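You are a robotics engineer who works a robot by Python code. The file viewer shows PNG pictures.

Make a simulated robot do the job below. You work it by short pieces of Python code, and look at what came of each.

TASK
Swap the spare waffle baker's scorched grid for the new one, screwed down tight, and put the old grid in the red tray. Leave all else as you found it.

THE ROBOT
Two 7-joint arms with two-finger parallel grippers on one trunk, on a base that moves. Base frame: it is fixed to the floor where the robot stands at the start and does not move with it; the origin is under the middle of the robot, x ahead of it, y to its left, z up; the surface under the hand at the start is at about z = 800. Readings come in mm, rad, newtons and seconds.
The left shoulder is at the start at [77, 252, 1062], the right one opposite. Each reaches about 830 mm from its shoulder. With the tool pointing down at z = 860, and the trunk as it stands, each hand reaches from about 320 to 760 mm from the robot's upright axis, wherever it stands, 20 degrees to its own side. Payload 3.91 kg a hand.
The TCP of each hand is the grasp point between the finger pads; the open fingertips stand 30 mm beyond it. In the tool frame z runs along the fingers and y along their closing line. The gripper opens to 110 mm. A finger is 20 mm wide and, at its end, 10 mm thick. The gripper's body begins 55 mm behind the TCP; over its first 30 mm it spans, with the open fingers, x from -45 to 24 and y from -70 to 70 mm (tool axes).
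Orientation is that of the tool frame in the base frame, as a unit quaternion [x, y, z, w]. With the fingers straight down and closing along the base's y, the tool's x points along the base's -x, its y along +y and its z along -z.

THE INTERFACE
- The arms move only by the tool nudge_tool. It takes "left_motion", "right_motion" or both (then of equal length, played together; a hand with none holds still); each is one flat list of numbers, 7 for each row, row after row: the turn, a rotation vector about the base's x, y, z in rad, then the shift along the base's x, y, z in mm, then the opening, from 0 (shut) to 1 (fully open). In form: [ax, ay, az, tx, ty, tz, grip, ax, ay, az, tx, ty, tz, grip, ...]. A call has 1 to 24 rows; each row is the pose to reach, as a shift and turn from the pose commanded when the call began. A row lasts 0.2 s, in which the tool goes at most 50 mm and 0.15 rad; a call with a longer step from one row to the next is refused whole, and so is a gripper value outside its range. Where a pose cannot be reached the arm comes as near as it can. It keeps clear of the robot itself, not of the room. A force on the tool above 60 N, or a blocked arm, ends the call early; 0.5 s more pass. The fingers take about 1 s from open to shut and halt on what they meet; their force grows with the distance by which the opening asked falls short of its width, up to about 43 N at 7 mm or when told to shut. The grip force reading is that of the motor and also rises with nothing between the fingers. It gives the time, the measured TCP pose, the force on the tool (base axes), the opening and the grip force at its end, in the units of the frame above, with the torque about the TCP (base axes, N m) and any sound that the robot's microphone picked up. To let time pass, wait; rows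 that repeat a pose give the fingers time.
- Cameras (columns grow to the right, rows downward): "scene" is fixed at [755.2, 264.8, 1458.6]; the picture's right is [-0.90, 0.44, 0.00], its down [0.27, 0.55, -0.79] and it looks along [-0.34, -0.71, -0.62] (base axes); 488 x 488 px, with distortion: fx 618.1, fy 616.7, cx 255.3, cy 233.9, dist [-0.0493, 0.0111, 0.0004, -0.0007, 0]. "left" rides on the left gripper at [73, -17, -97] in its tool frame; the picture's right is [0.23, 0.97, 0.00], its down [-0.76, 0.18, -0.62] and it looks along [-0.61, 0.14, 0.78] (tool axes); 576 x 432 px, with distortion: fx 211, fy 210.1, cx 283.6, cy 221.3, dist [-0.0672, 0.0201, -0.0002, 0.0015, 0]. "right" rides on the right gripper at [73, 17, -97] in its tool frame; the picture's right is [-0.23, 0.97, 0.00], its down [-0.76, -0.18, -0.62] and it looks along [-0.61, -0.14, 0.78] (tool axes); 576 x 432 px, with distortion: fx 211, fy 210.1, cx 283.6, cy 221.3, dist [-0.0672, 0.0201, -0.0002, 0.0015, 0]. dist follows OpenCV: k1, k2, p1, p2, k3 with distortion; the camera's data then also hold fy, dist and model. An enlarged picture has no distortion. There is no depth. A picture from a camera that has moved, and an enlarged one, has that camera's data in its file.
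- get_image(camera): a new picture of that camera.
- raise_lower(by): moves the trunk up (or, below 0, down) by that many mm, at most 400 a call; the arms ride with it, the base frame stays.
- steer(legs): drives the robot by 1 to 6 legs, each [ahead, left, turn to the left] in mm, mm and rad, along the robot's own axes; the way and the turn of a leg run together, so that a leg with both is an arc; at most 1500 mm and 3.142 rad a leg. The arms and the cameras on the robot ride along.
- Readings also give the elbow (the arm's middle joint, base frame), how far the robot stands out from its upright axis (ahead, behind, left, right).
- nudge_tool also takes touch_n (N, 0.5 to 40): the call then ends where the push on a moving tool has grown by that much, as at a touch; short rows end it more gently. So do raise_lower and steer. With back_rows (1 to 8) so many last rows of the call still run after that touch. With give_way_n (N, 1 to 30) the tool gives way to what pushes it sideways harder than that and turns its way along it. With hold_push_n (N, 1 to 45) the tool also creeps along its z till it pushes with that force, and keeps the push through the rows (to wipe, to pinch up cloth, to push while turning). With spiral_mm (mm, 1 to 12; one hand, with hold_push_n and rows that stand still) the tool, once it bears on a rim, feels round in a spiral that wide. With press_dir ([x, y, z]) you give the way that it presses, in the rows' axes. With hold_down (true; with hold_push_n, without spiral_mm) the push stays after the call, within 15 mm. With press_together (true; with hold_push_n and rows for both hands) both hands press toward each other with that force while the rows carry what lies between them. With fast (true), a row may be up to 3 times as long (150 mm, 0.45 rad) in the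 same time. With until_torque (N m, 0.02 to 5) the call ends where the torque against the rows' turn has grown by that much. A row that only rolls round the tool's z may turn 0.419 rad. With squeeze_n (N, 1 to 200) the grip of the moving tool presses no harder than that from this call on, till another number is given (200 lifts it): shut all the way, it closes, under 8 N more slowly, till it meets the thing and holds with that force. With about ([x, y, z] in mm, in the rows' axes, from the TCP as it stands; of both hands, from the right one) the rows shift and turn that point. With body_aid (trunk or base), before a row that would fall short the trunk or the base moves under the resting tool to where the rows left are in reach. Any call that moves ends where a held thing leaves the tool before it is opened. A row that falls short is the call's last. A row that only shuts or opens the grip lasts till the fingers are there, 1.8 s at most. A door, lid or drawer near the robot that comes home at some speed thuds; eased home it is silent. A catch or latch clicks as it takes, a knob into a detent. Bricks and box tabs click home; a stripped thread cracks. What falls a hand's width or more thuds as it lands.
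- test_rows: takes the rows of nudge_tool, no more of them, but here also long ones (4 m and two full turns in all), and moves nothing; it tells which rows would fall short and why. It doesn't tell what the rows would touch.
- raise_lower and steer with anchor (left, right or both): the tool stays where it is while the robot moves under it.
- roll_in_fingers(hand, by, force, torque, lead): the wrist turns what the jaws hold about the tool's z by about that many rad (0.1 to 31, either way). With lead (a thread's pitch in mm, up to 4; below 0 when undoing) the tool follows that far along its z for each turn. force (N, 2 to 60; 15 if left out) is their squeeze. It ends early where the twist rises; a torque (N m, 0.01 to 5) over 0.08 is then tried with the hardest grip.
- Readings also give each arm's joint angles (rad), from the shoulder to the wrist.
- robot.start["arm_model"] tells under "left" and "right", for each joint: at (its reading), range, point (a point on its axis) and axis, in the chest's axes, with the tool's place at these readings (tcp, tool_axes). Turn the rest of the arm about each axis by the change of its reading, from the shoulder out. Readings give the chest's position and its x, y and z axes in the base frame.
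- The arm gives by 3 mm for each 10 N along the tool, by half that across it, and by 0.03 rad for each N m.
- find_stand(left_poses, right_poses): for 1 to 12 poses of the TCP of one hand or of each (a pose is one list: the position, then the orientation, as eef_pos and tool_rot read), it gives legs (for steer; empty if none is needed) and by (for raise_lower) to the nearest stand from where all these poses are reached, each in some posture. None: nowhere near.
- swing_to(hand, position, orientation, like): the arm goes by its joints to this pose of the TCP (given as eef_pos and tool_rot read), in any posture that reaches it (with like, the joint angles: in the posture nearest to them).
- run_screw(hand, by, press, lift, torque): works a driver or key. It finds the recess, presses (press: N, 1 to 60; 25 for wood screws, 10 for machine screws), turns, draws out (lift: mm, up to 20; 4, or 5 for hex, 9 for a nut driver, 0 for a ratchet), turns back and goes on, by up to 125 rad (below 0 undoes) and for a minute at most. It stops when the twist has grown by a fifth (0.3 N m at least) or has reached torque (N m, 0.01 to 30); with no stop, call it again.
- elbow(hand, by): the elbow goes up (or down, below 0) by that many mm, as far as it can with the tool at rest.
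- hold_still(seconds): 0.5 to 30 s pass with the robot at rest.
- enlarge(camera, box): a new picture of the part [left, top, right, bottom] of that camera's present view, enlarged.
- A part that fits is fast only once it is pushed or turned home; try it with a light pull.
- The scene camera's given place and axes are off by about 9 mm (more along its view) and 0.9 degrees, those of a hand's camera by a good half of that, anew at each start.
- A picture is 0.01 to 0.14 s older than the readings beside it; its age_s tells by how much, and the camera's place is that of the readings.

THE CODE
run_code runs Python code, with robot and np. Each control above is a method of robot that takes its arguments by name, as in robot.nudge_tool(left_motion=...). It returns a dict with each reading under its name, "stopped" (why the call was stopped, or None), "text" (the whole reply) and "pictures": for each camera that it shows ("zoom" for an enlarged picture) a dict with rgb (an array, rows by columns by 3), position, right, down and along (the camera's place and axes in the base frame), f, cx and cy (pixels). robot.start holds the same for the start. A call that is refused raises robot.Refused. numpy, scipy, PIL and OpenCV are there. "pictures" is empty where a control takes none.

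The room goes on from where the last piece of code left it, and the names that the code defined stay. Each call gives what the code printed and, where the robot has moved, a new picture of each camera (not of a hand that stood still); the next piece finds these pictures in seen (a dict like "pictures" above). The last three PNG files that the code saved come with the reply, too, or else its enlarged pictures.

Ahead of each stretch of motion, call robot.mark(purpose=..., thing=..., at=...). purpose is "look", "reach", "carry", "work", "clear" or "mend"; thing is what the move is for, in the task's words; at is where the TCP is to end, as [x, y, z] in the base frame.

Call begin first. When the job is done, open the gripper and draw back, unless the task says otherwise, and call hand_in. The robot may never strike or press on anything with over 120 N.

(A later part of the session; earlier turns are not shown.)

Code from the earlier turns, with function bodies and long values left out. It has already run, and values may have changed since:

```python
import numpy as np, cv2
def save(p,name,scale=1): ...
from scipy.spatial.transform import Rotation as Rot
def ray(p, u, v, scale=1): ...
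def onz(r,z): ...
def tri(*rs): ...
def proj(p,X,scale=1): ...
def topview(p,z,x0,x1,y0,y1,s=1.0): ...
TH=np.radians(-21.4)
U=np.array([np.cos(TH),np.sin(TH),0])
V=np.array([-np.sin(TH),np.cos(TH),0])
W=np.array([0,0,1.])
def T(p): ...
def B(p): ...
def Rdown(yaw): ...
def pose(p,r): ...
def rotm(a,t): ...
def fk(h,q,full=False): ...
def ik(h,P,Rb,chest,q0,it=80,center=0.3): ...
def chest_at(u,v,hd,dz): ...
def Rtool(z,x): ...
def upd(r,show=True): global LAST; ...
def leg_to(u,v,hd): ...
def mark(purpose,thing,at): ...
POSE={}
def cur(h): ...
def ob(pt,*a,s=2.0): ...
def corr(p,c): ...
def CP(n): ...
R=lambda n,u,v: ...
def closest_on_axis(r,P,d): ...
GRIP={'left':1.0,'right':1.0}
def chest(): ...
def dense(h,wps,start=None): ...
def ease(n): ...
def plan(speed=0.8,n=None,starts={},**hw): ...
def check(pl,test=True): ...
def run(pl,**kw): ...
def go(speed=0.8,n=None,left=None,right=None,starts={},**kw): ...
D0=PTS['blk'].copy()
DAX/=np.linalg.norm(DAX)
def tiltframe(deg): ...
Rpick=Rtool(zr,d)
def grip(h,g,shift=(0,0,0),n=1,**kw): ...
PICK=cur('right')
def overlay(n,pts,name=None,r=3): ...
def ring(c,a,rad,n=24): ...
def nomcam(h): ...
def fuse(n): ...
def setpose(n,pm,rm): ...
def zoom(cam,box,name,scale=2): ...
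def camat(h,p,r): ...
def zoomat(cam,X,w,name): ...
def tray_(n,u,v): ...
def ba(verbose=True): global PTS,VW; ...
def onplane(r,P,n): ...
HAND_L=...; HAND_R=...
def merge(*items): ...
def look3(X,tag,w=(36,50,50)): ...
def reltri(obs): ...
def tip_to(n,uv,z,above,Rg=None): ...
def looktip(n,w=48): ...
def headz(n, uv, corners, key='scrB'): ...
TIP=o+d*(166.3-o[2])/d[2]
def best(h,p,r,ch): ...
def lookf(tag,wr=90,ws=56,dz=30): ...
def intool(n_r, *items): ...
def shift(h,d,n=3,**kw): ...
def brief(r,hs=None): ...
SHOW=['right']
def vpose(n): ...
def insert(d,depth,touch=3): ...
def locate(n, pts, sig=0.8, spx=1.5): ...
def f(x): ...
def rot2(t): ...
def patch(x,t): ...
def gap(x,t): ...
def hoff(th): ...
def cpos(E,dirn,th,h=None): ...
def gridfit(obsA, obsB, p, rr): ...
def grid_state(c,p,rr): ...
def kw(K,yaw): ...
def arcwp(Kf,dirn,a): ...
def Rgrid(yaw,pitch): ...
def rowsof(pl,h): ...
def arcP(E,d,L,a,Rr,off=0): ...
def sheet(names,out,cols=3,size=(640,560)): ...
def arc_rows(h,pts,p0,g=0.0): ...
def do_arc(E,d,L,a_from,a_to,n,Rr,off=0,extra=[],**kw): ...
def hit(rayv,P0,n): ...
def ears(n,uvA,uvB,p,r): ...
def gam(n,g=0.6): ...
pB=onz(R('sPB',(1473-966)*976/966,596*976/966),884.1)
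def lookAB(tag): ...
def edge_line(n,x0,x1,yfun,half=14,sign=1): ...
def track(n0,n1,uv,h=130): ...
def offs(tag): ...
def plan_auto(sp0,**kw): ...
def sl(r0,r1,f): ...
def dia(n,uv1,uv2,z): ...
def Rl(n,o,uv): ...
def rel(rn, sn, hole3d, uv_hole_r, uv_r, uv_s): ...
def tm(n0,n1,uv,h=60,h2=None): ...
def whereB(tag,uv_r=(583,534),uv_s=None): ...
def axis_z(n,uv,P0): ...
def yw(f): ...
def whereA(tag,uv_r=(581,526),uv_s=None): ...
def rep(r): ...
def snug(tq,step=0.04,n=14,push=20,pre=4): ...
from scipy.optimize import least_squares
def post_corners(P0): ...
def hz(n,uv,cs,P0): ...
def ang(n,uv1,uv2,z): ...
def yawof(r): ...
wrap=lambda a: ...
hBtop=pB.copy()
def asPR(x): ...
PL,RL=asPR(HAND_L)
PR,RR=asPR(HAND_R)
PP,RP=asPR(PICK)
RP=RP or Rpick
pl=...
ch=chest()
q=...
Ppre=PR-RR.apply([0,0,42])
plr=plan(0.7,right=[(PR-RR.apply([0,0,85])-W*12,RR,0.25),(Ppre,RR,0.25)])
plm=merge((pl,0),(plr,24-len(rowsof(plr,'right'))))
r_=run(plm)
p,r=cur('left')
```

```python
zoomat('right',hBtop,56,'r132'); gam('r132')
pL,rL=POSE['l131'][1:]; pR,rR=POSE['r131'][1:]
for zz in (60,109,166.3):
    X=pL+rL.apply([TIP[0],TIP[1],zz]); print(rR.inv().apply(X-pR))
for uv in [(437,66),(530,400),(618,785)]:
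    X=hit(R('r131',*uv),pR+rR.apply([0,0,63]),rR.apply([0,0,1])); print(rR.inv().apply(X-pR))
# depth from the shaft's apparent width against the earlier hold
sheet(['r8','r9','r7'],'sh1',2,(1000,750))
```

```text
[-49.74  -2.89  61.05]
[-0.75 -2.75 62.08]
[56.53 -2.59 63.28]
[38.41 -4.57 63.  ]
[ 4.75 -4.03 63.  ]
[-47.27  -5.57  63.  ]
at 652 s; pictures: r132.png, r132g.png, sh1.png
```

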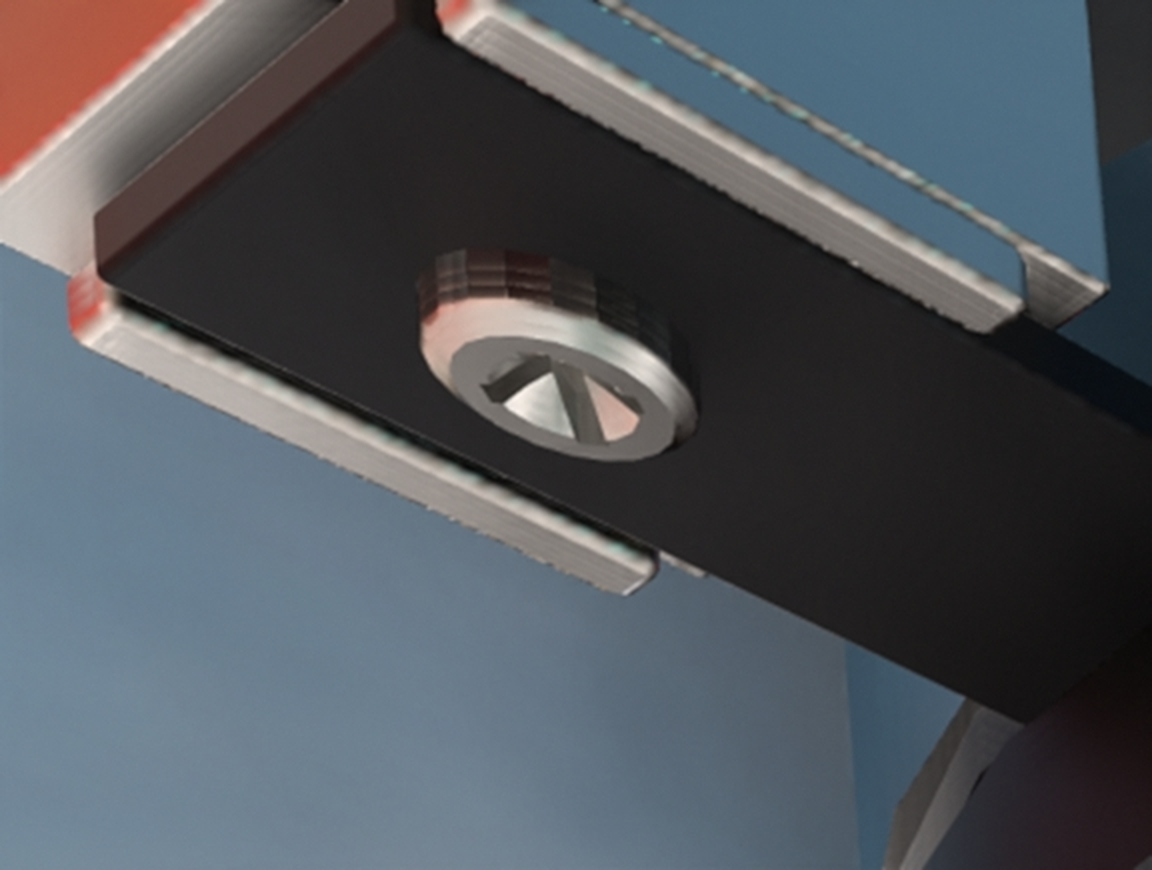

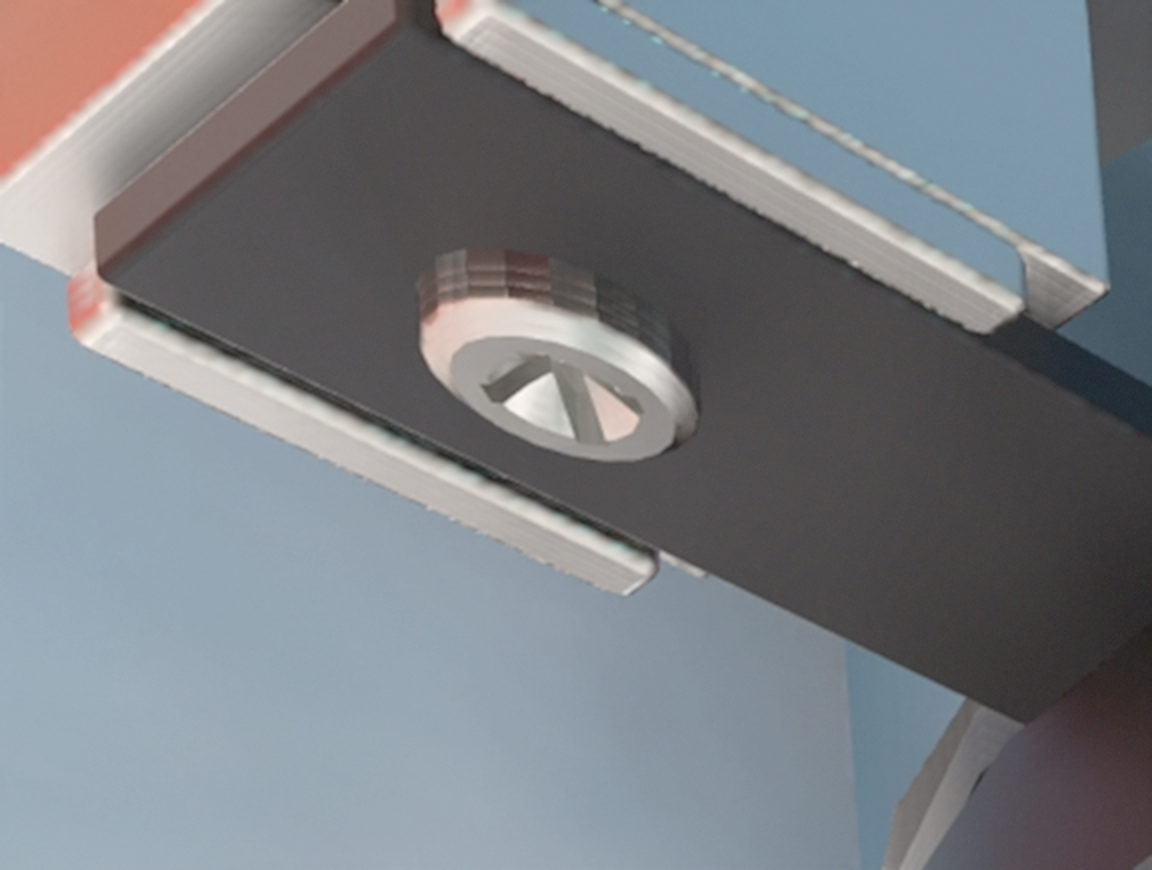

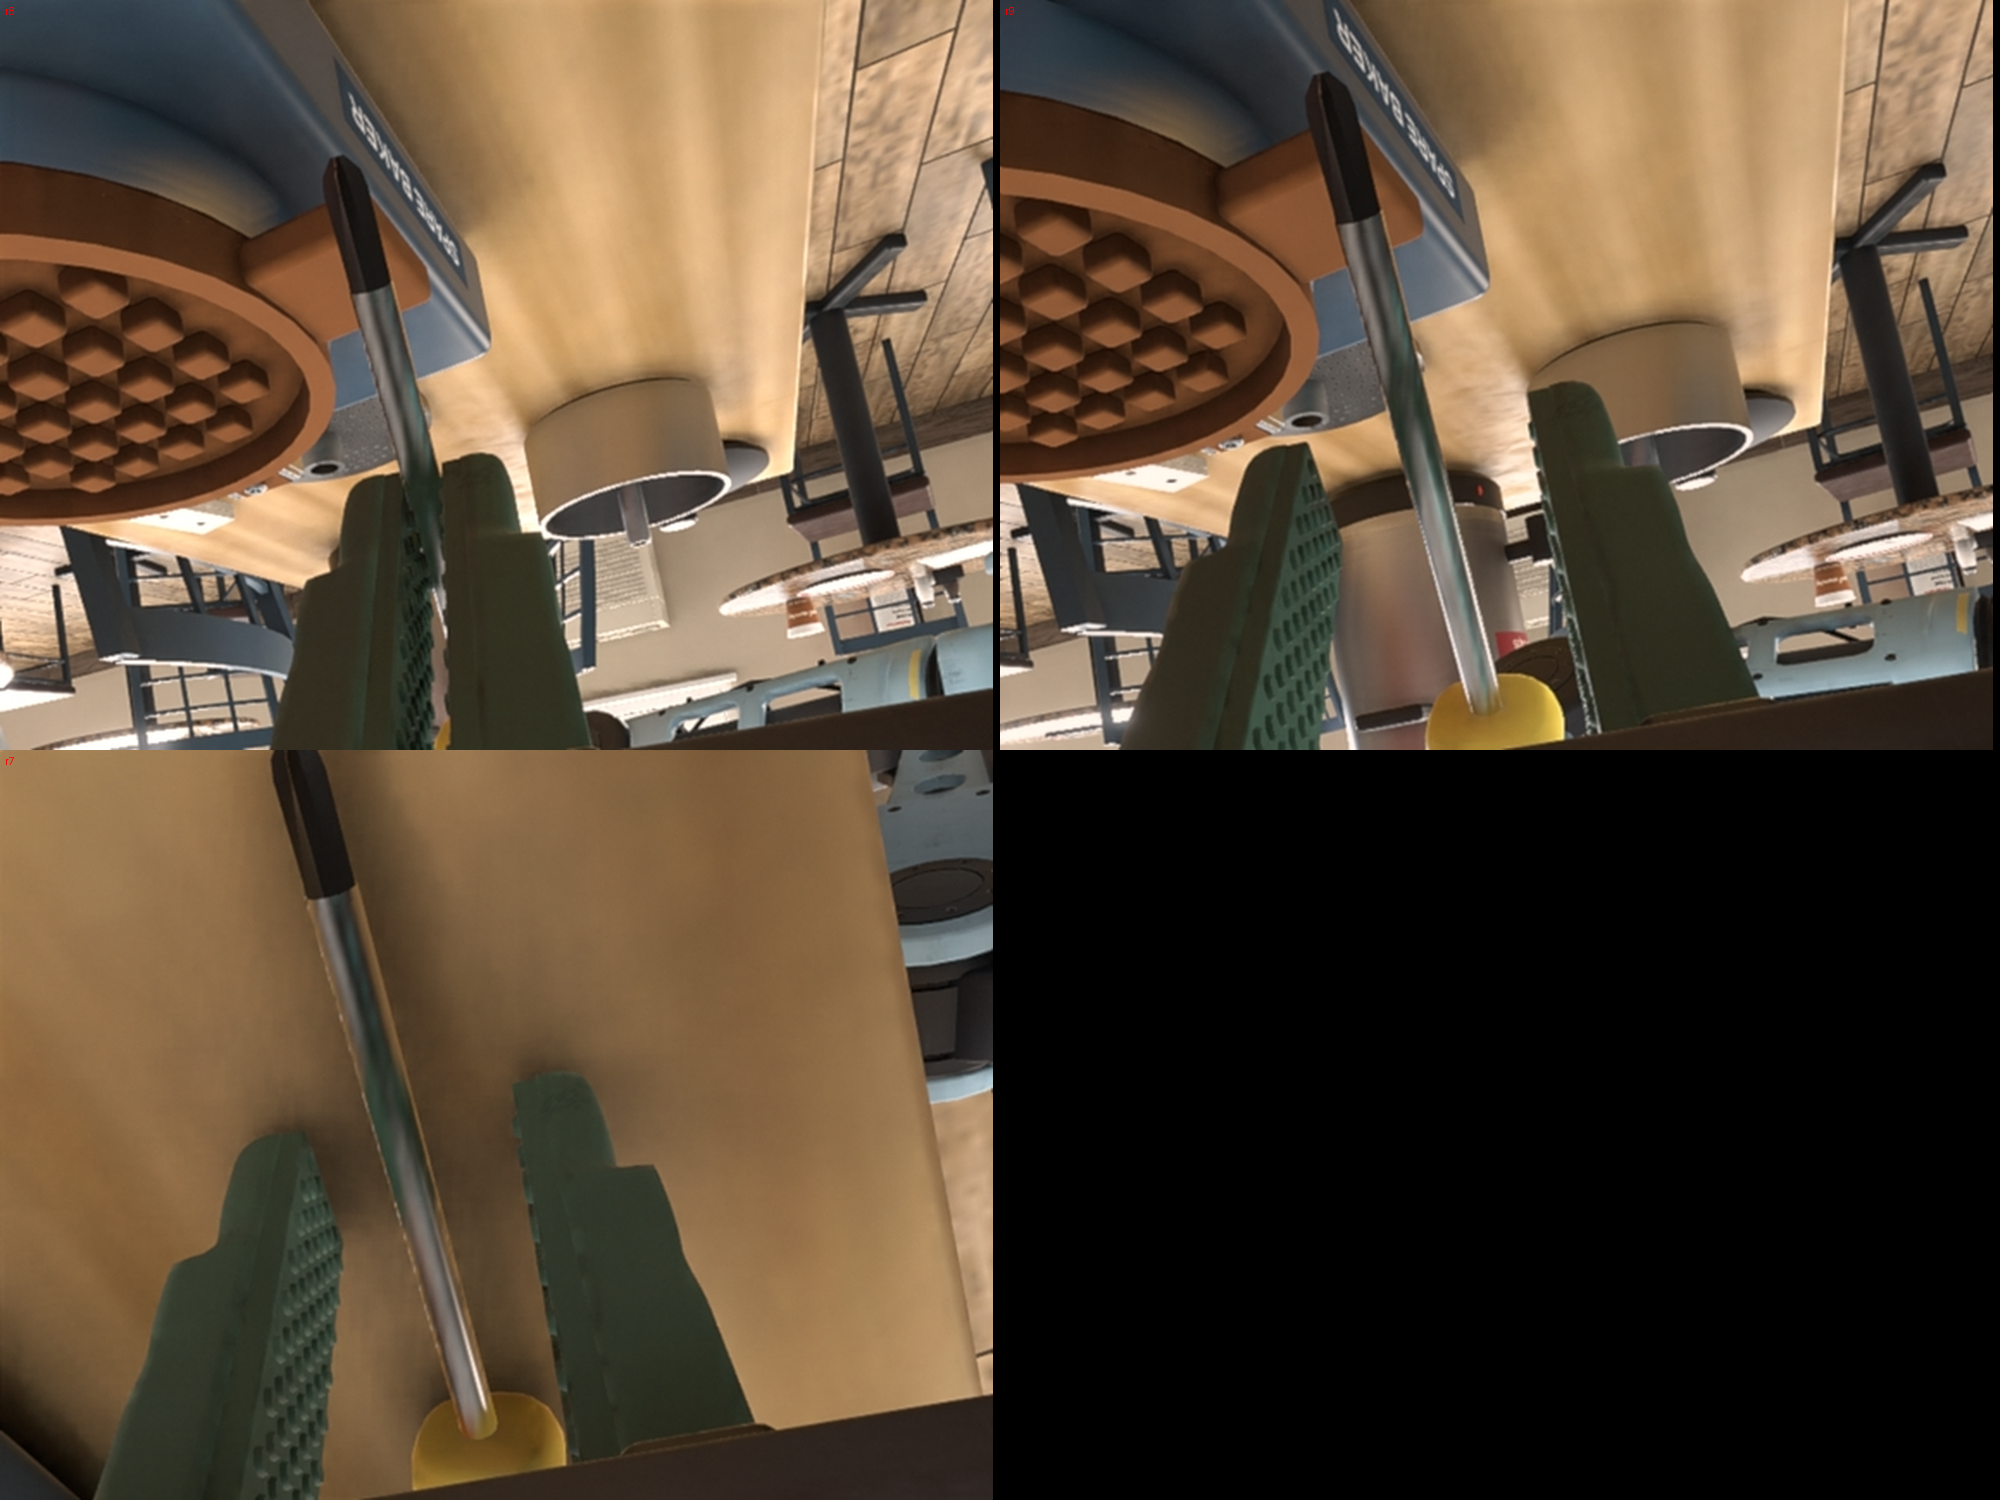

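```python
hz('r132',(564,398),{'fl':(1108,290),'bl':(706,576)},pB)
p,r=cur('right'); d=r.apply([0,-3.6,39.5])
mark('reach','screwdriver',p+d)
rows=[float(x) for f,g in [(0.15,0.25),(0.45,0.25),(0.75,0.22),(0.93,0.19),(1,0.17)] for x in [0,0,0,*r.apply([0,-3.6*min(1,f*1.6),39.5*f]),g]]
r_=upd(robot.nudge_tool(right_motion=rows),False); GRIP['right']=0.17; brief(r_)
p,r=cur('right'); zoomat('right',p+r.apply([15,0,25]),170,'r133')
p,r=cur('left'); zoomat('left',p+r.apply([0,0,110]),90,'l133')
pL,rL=POSE['l133'][1:]; pR,rR=POSE['r133'][1:]
for zz in (60,109,166.3):
    X=pL+rL.apply([TIP[0],TIP[1],zz]); print(rR.inv().apply(X-pR))
```

```text
r132 z 892.41 miss 0.16 [array([-0.3 ,  0.14]), array([ 0.3 , -0.14])]
t 653.4 stopped: None
left T [ 580.58  -61.82 1080.  ] z [-0.168, -0.675, -0.718] x [0.16, 0.7, -0.696] F [ 0.23  0.52 -0.8 ] M [ 0.04 -0.    0.01] w 31.4 gf 42.8 q [ 2.52  0.89 -1.46  2.26  2.1  -0.96 -0.09]
right T [ 560.94 -151.47 1019.  ] z [0.158, 0.686, -0.71] x [-0.168, -0.69, -0.704] F [-0.98  0.04  0.3 ] M [-0.01 -0.03 -0.01] w 17.8 gf 0.1 q [ 1.92  0.65 -1.01  2.21  1.77 -1.24 -0.1 ]
[-48.61   2.71  21.1 ]
[ 0.38  2.83 22.15]
[57.67  2.98 23.37]
at 653 s; pictures: scene, right, r133.png, l133.png
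```

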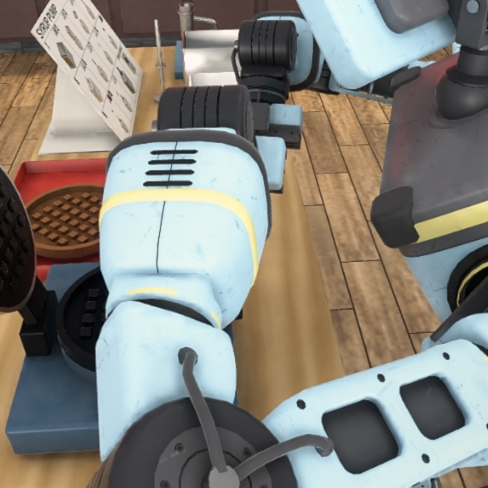

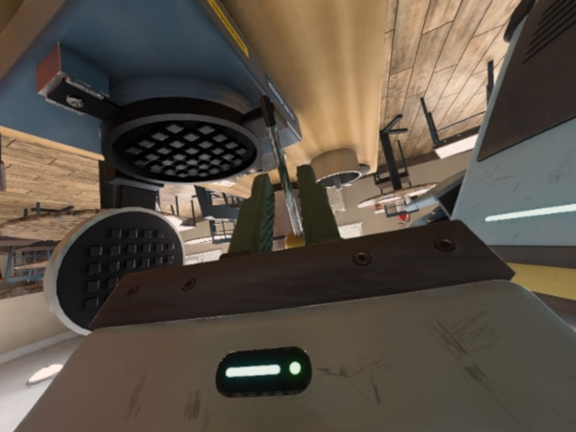

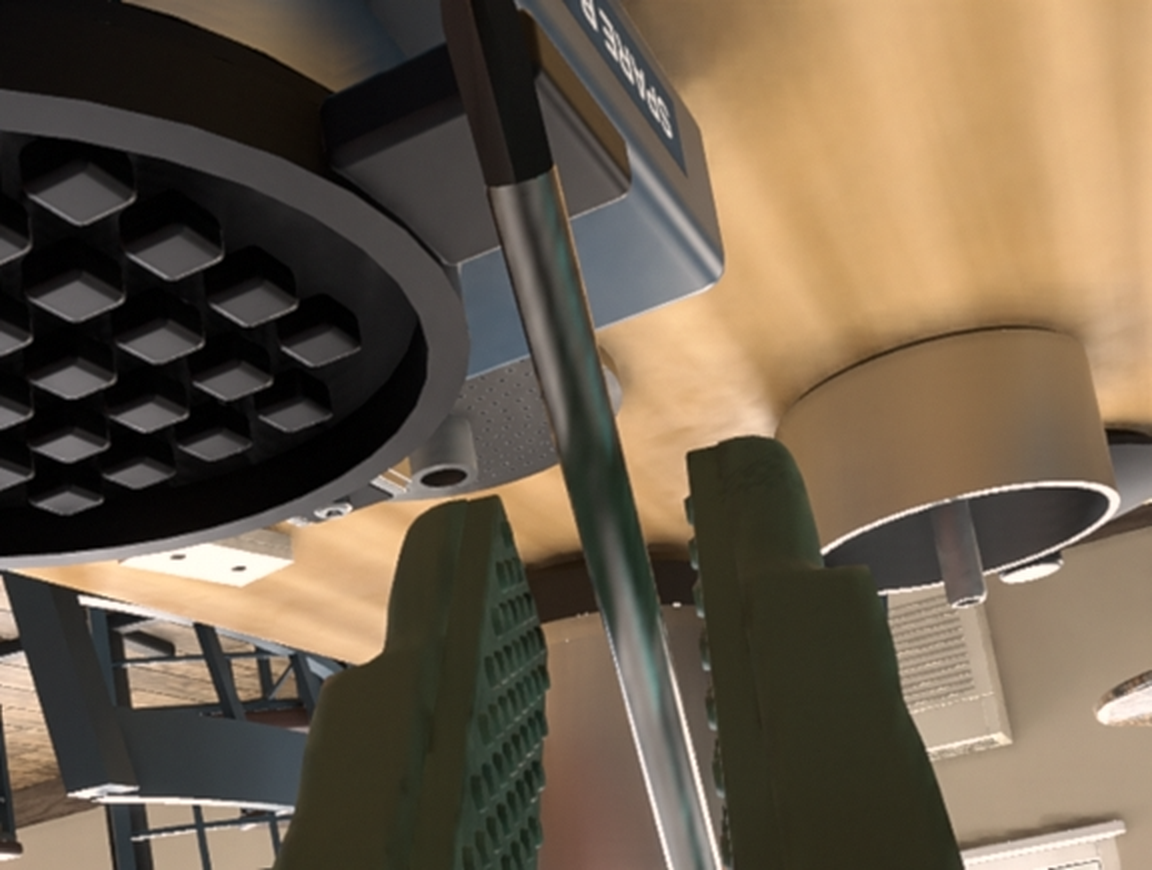

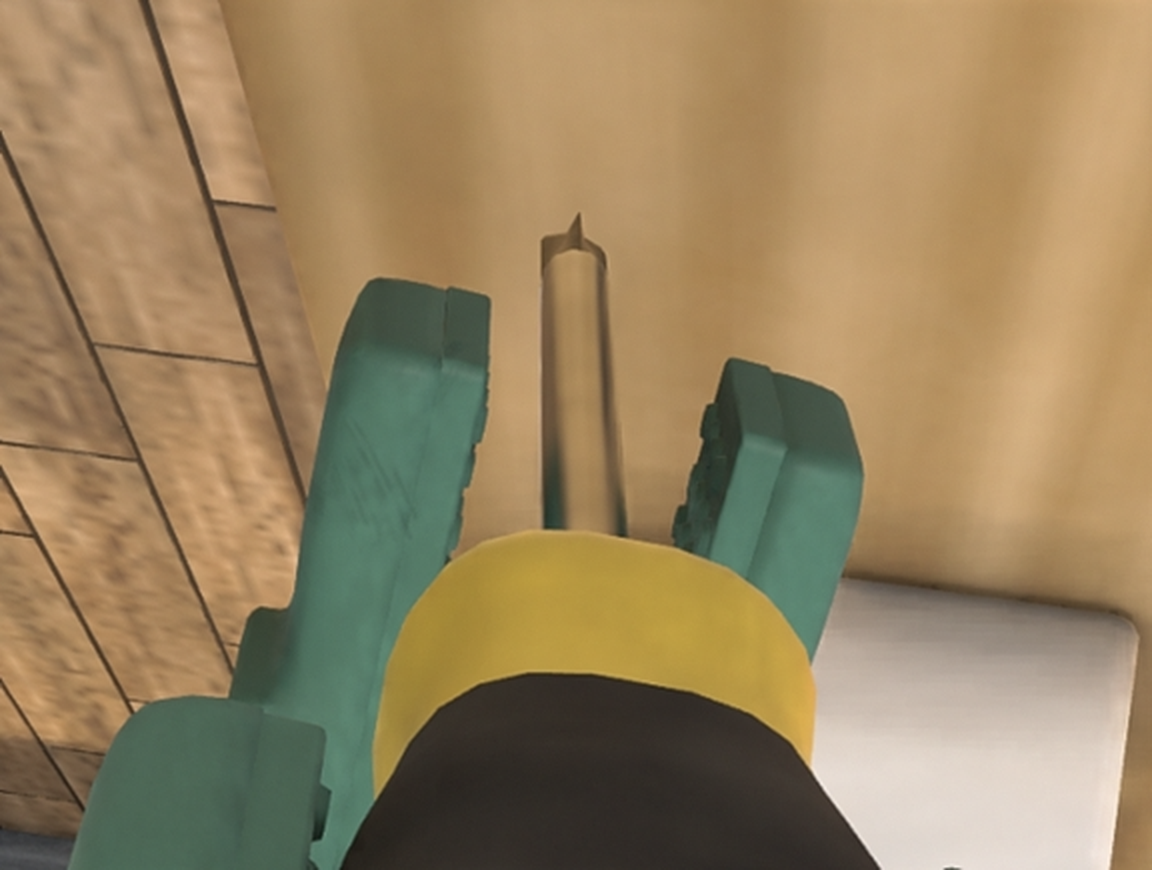

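```python
pR,rR=POSE['r133'][1:]
def res(x):
    out=[]
    for uv,Xt in [((488,372),(-9.9,8.9,30)),((745,435),(-9.9,-8.9,30)),((490,296),(9.9,8.9,30)),((730,358),(9.9,-8.9,30))]:
        o,d=R('l133',*uv); w=pR+rR.apply(np.array(Xt)-x)-o; out+=list(w-d*(w@d))
    return out+[x[0]*0.5]
s=least_squares(res,np.zeros(3)); print('left view offset in right tool',s.x,np.abs(s.fun).max())
pL,rL=POSE['l133'][1:]
sh_=rR.inv().apply(pL+rL.apply([TIP[0],TIP[1],109])-pR)+s.x; print('shaft',sh_)
for uv in [(521,178),(600,500),(692,860)]:
    X=hit(R('r133',*uv),pR+rR.apply([0,0,sh_[2]]),rR.apply([0,0,1])); print(rR.inv().apply(X-pR))
if 19<sh_[2]<25.5 and abs(sh_[1])<2.5:
    r_=grip('right',0.0,shift=rR.apply([0,sh_[1]*0.8,0]))
    p,r=cur('right'); zoomat('right',p+r.apply([15,0,25]),170,'r134')
    p,r=cur('left'); zoomat('left',p+r.apply([0,0,110]),90,'l134')
```

```text
left view offset in right tool [ 0.58 -2.31  0.4 ] 0.7388896766557451
shaft [ 0.96  0.52 22.55]
[40.19  1.26 22.55]
[10.42  0.91 22.55]
[-36.6    0.77  22.55]
t 654.0 stopped: None
left T [ 580.71  -61.88 1080.  ] z [-0.166, -0.677, -0.717] x [0.158, 0.7, -0.697] F [ 0.79 -0.66 -0.5 ] M [ 0.05 -0.04  0.08] w 31.4 gf 42.8 q [ 2.52  0.89 -1.46  2.26  2.1  -0.96 -0.09]
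right T [ 560.46 -151.34 1019.  ] z [0.158, 0.686, -0.71] x [-0.168, -0.69, -0.704] F [-0.6   1.27  0.5 ] M [-0.   -0.02  0.02] w 5.0 gf 42.4 q [ 1.92  0.65 -1.01  2.22  1.77 -1.24 -0.09]
at 654 s; pictures: scene, right, r134.png, l134.png
```

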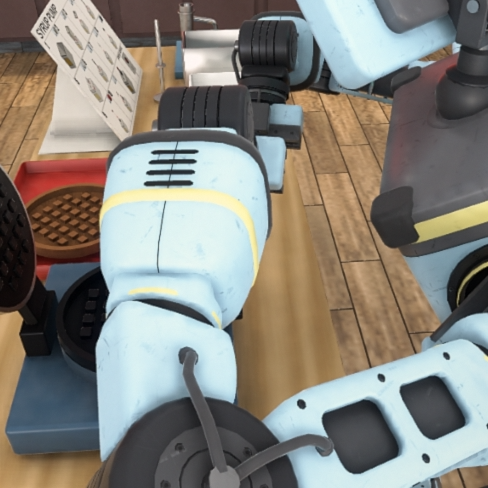

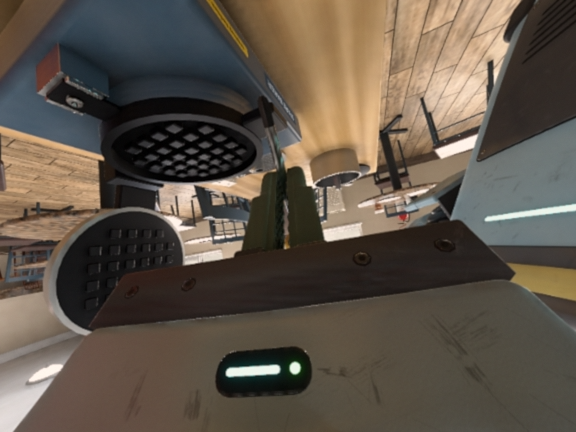

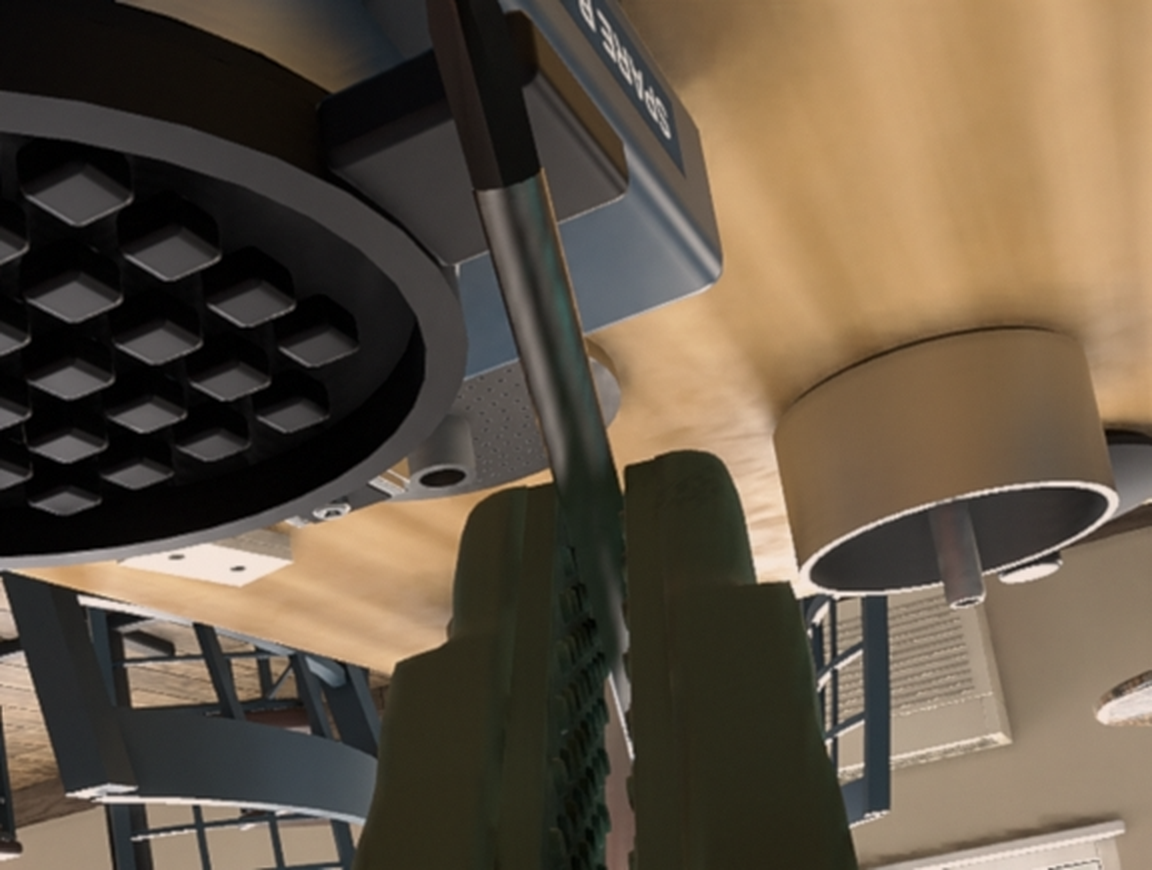

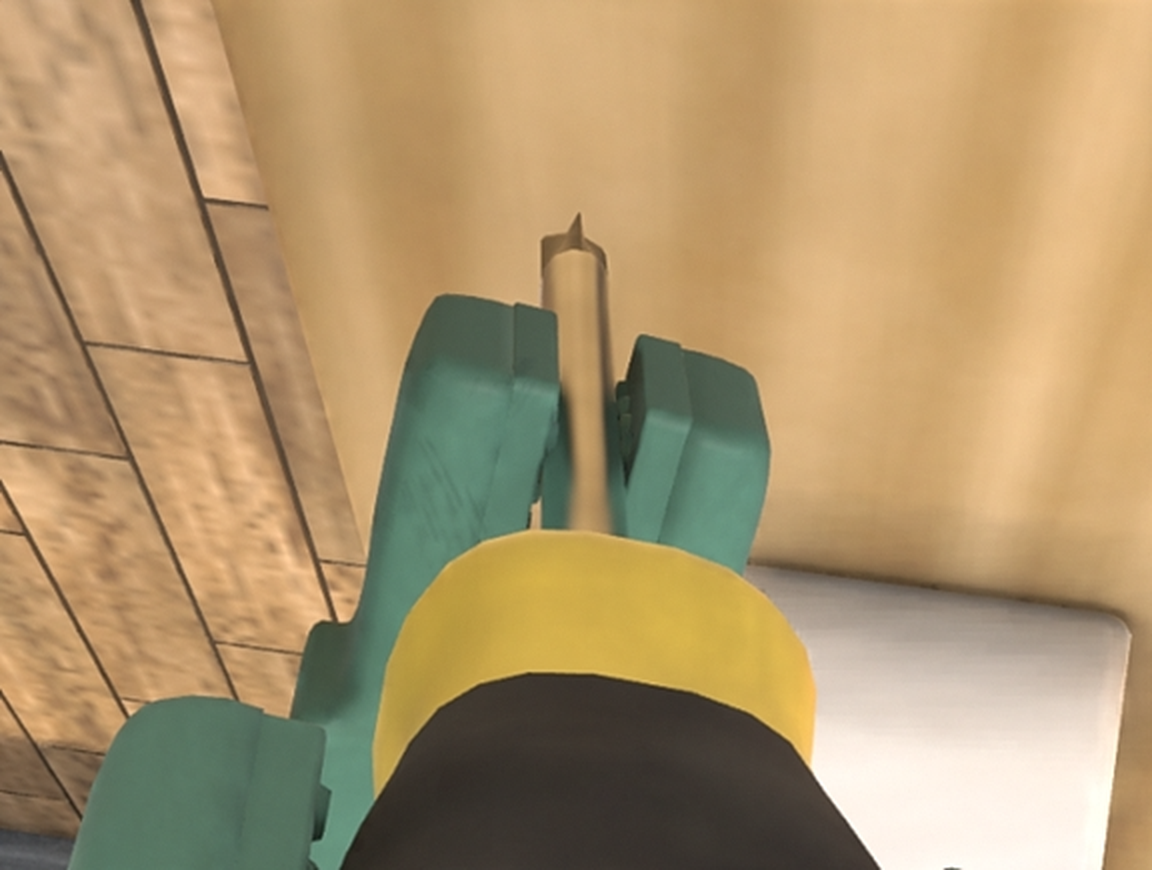

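```python
p,r=cur('left'); zl=r.apply([0,0,1])
Prest=B([605,135,1150]); Rrest=sl(r,Rdown(TH-1.7),0.55)
mark('clear','screwdriver',Prest)
GRIP['left']=0.55
pl=plan(0.7,left=[(p-zl*45,r,0.55),(p-zl*88,r,0.55),(Prest,Rrest,0.6)])
check(pl)
r_=grip('left',0.55)
if r_['right_grip_width']>3.5 and not r_['stopped']:
    r_=run(pl)
p,r=cur('right'); zoomat('right',p+r.apply([15,0,25]),170,'r135')
zoomat('left',p+r.apply([-45,0,22]),130,'l135')
Pd=PP.copy()
pl=plan(0.6,right=[(B([525,-130,960]),sl(r,RP,0.6),0.0),(Pd+W*55-U*2,RP,0.0),(Pd+W*9,RP,0.0)])
for rw in rowsof(pl,'right'):
    rr=Rot.from_rotvec(rw[:3])*r; c=p+rw[3:6]
    print(np.round(T(c)),'tip',np.round(T(c+rr.apply([58,0,23]))),'butt',np.round(T(c+rr.apply([-146,0,20]))),'body',np.round(T(c+rr.apply([-45,-70,-55]))),np.round(T(c+rr.apply([24,-70,-55]))))
check(pl)
```

```text
left 10 rows; margin 0.16 err 0.0 [ 2.5   1.14 -1.05  2.1   2.33 -1.84 -0.18] [ 584.53  437.83 1137.22]
every row is in reach
t 654.8 stopped: None
left T [ 580.71  -61.88 1080.1 ] z [-0.166, -0.677, -0.717] x [0.158, 0.7, -0.697] F [ 0.13 -0.06 -0.1 ] M [-0.01 -0.   -0.02] w 60.5 gf 0.1 q [ 2.52  0.89 -1.46  2.26  2.1  -0.96 -0.09]
right T [ 560.68 -151.36 1018.7 ] z [0.155, 0.684, -0.713] x [-0.168, -0.693, -0.701] F [0.11 0.26 0.  ] M [-0.06 -0.02 -0.01] w 5.0 gf 42.6 q [ 1.92  0.65 -1.02  2.22  1.77 -1.24 -0.09]
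t 657.3 stopped: None
left T [ 604.69  137.3  1149.8 ] z [-0.073, -0.332, -0.94] x [0.158, 0.927, -0.34] F [-0.48  0.13 -0.6 ] M [-0.   -0.02  0.  ] w 66.4 gf 0.1 q [ 2.63  1.17 -1.2   2.1   2.35 -1.8  -0.23]
right T [ 560.77 -151.32 1018.7 ] z [0.155, 0.684, -0.713] x [-0.168, -0.693, -0.701] F [ 0.65 -0.28  0.5 ] M [-0.03  0.03  0.  ] w 5.0 gf 42.5 q [ 1.92  0.65 -1.01  2.22  1.77 -1.24 -0.09]
[ 558. -150. 1017.] tip [ 552. -176.  961.] butt [ 586.  -34. 1102.] body [ 626. -171. 1087.] [ 614. -220. 1040.]
[ 553. -149. 1013.] tip [ 546. -177.  958.] butt [ 582.  -28. 1092.] body [ 622. -166. 1084.] [ 609. -217. 1039.]
[ 547. -145. 1005.] tip [ 539. -178.  952.] butt [ 577.  -19. 1076.] body [ 616. -158. 1076.] [ 603. -212. 1035.]
[ 538. -141.  992.] tip [ 529. -178.  943.] butt [ 570.   -9. 1050.] body [ 609. -147. 1062.] [ 595. -204. 1027.]
[ 531. -136.  977.] tip [ 521. -177.  932.] butt [ 563.    1. 1022.] body [ 603. -135. 1046.] [ 589. -196. 1016.]
[ 525. -130.  961.] tip [ 514. -176.  919.] butt [558.  10. 992.] body [ 599. -123. 1028.] [ 584. -186. 1004.]
[ 520. -123.  940.] tip [ 508. -172.  904.] butt [553.  20. 958.] body [ 595. -110. 1005.] [ 579. -175.  988.]
[ 515. -114.  915.] tip [ 503. -166.  884.] butt [549.  29. 919.] body [591. -95. 977.] [ 576. -162.  966.]
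[ 513. -110.  888.] tip [ 500. -165.  861.] butt [547.  33. 877.] body [590. -85. 946.] [ 574. -152.  942.]
[ 513. -110.  865.] tip [ 500. -165.  839.] butt [547.  33. 854.] body [591. -85. 923.] [ 575. -152.  919.]
[ 514. -110.  849.] tip [ 501. -165.  823.] butt [548.  33. 837.] body [592. -85. 907.] [ 576. -152.  903.]
[ 515. -110.  840.] tip [ 502. -165.  814.] butt [548.  33. 829.] body [592. -85. 898.] [ 576. -152.  894.]
right 12 rows; margin 0.25 err 0.0 [ 2.16  0.25 -1.71  2.19  1.5  -1.4   0.3 ] [ 501.28 -426.22 1068.36]
every row is in reach
at 657 s; pictures: scene, left, r135.png, l135.png
```

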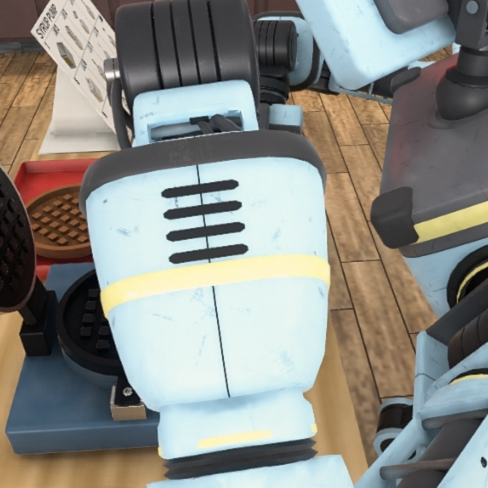

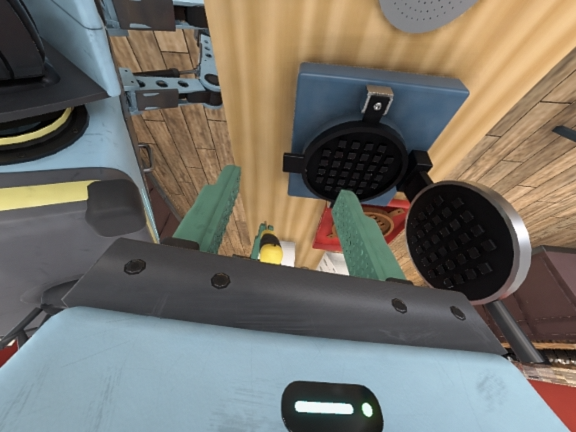

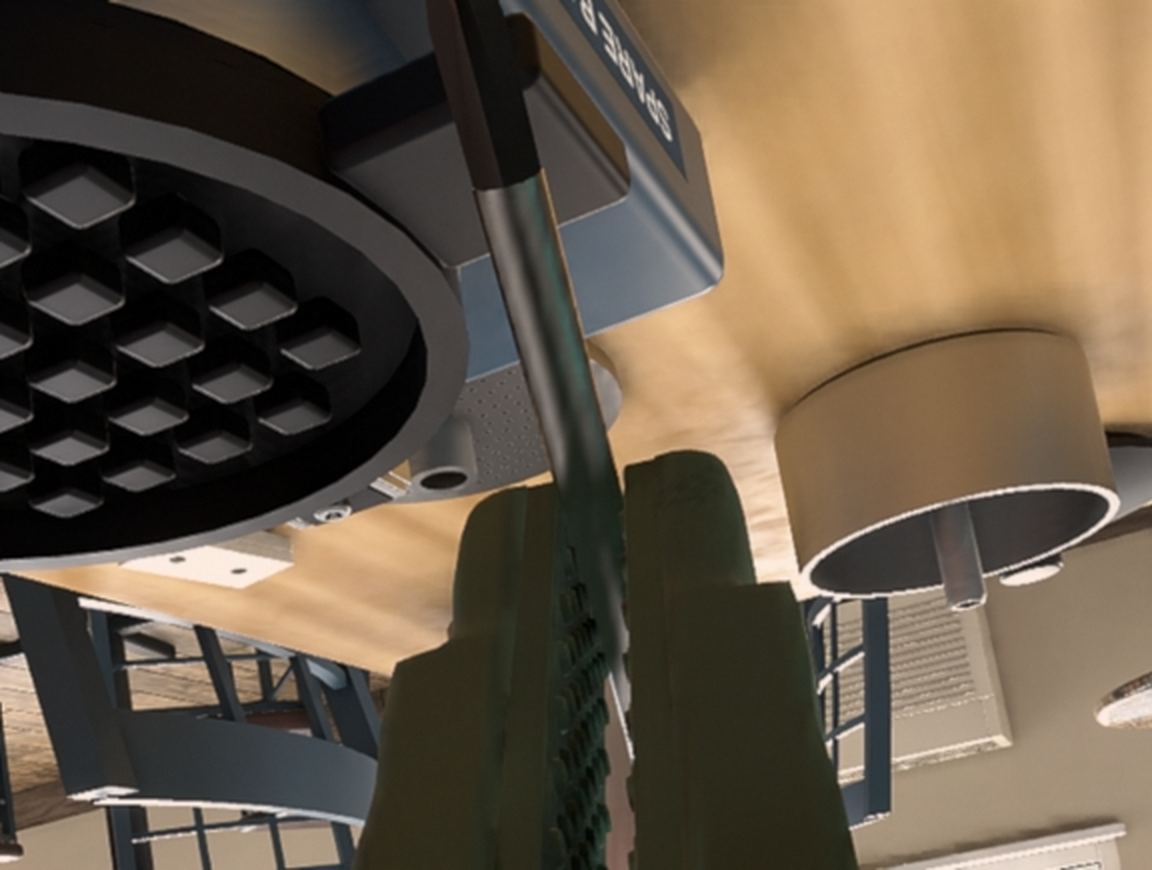

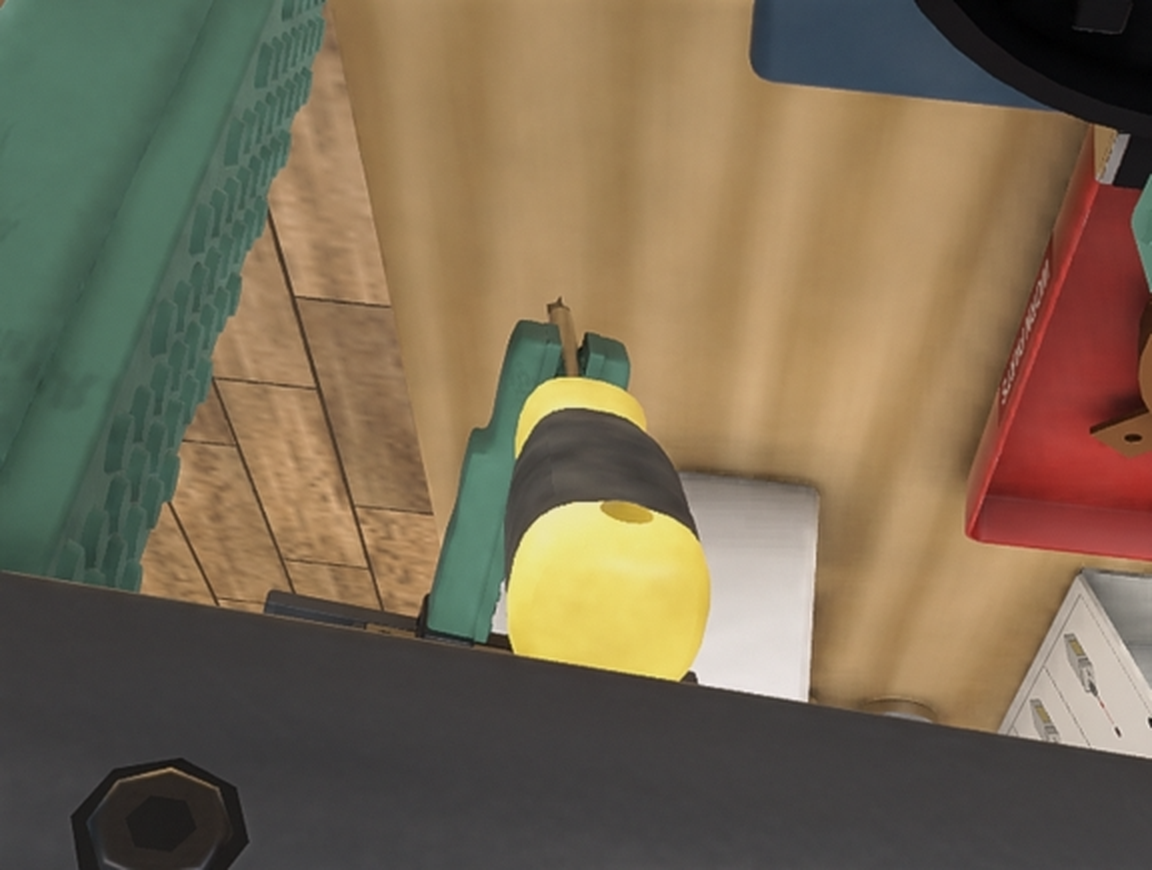

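```python
p,r=cur('right')
RP2=RP*Rot.from_rotvec([0,0.02,0])
print('axis',T(RP2.apply([-1,0,-0.021])),T(DAX))
Pd=PP-U*6-V*4
assert abs(RP2.apply([-1,0,-0.021])[2]-DAX[2])<0.012
mark('carry','screwdriver',Pd)
pl=plan(0.6,right=[(B([521,-132,960]),sl(r,RP2,0.6),0.0),(Pd+W*55,RP2,0.0),(Pd+W*7,RP2,0.0)])
r_=run(pl)
if not r_['stopped']:
    rows=[float(x) for z in (2.5,4.5,6,7.5,9,10) for x in [0,0,0,0,0,-z,0.0]]
    r_=upd(robot.nudge_tool(right_motion=rows,touch_n=3),False); brief(r_)
p,r=cur('right'); zoomat('right',p+r.apply([25,0,25]),190,'r136')
zoomat('left',p+r.apply([-45,0,22]),110,'l136')
```

```text
axis [0.23 0.97 0.06] [0.23 0.97 0.06]
t 660.1 stopped: None
left T [ 604.5   137.23 1150.  ] z [-0.073, -0.332, -0.94] x [0.158, 0.927, -0.34] F [-0.35  0.08 -1.5 ] M [-0.01 -0.    0.  ] w 66.4 gf 0.0 q [ 2.63  1.17 -1.2   2.09  2.35 -1.8  -0.22]
right T [ 509.55 -113.5   838.4 ] z [0.013, 0.036, -0.999] x [-0.227, -0.973, -0.038] F [-0.39  0.17 -0.1 ] M [-0.02 -0.01  0.02] w 5.0 gf 43.1 q [ 2.02  0.26 -1.59  2.21  1.43 -1.56  0.3 ]
t 661.6 stopped: stopped in row 5 (right hand): the force on the tool changed by as much as was asked; the commanded pose now lies on the row's line, as far along as the tool got
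left T [ 604.41  137.19 1149.9 ] z [-0.073, -0.332, -0.94] x [0.158, 0.927, -0.34] F [0.69 0.16 0.4 ] M [ 0.02 -0.    0.01] w 66.4 gf 0.0 q [ 2.63  1.17 -1.2   2.09  2.35 -1.8  -0.22]
right T [ 509.06 -113.37  834.2 ] z [0.014, 0.038, -0.999] x [-0.227, -0.973, -0.04] F [-0.85 -0.01  0.5 ] M [-0.01 -0.01  0.  ] w 5.0 gf 42.7 q [ 2.    0.26 -1.61  2.21  1.41 -1.55  0.29]
  > stopped in row 5 (right hand): the force on the tool changed by as much as was asked; the commanded pose now lies on the row's line, as far along as the tool got
at 662 s; pictures: scene, right, r136.png, l136.png
```

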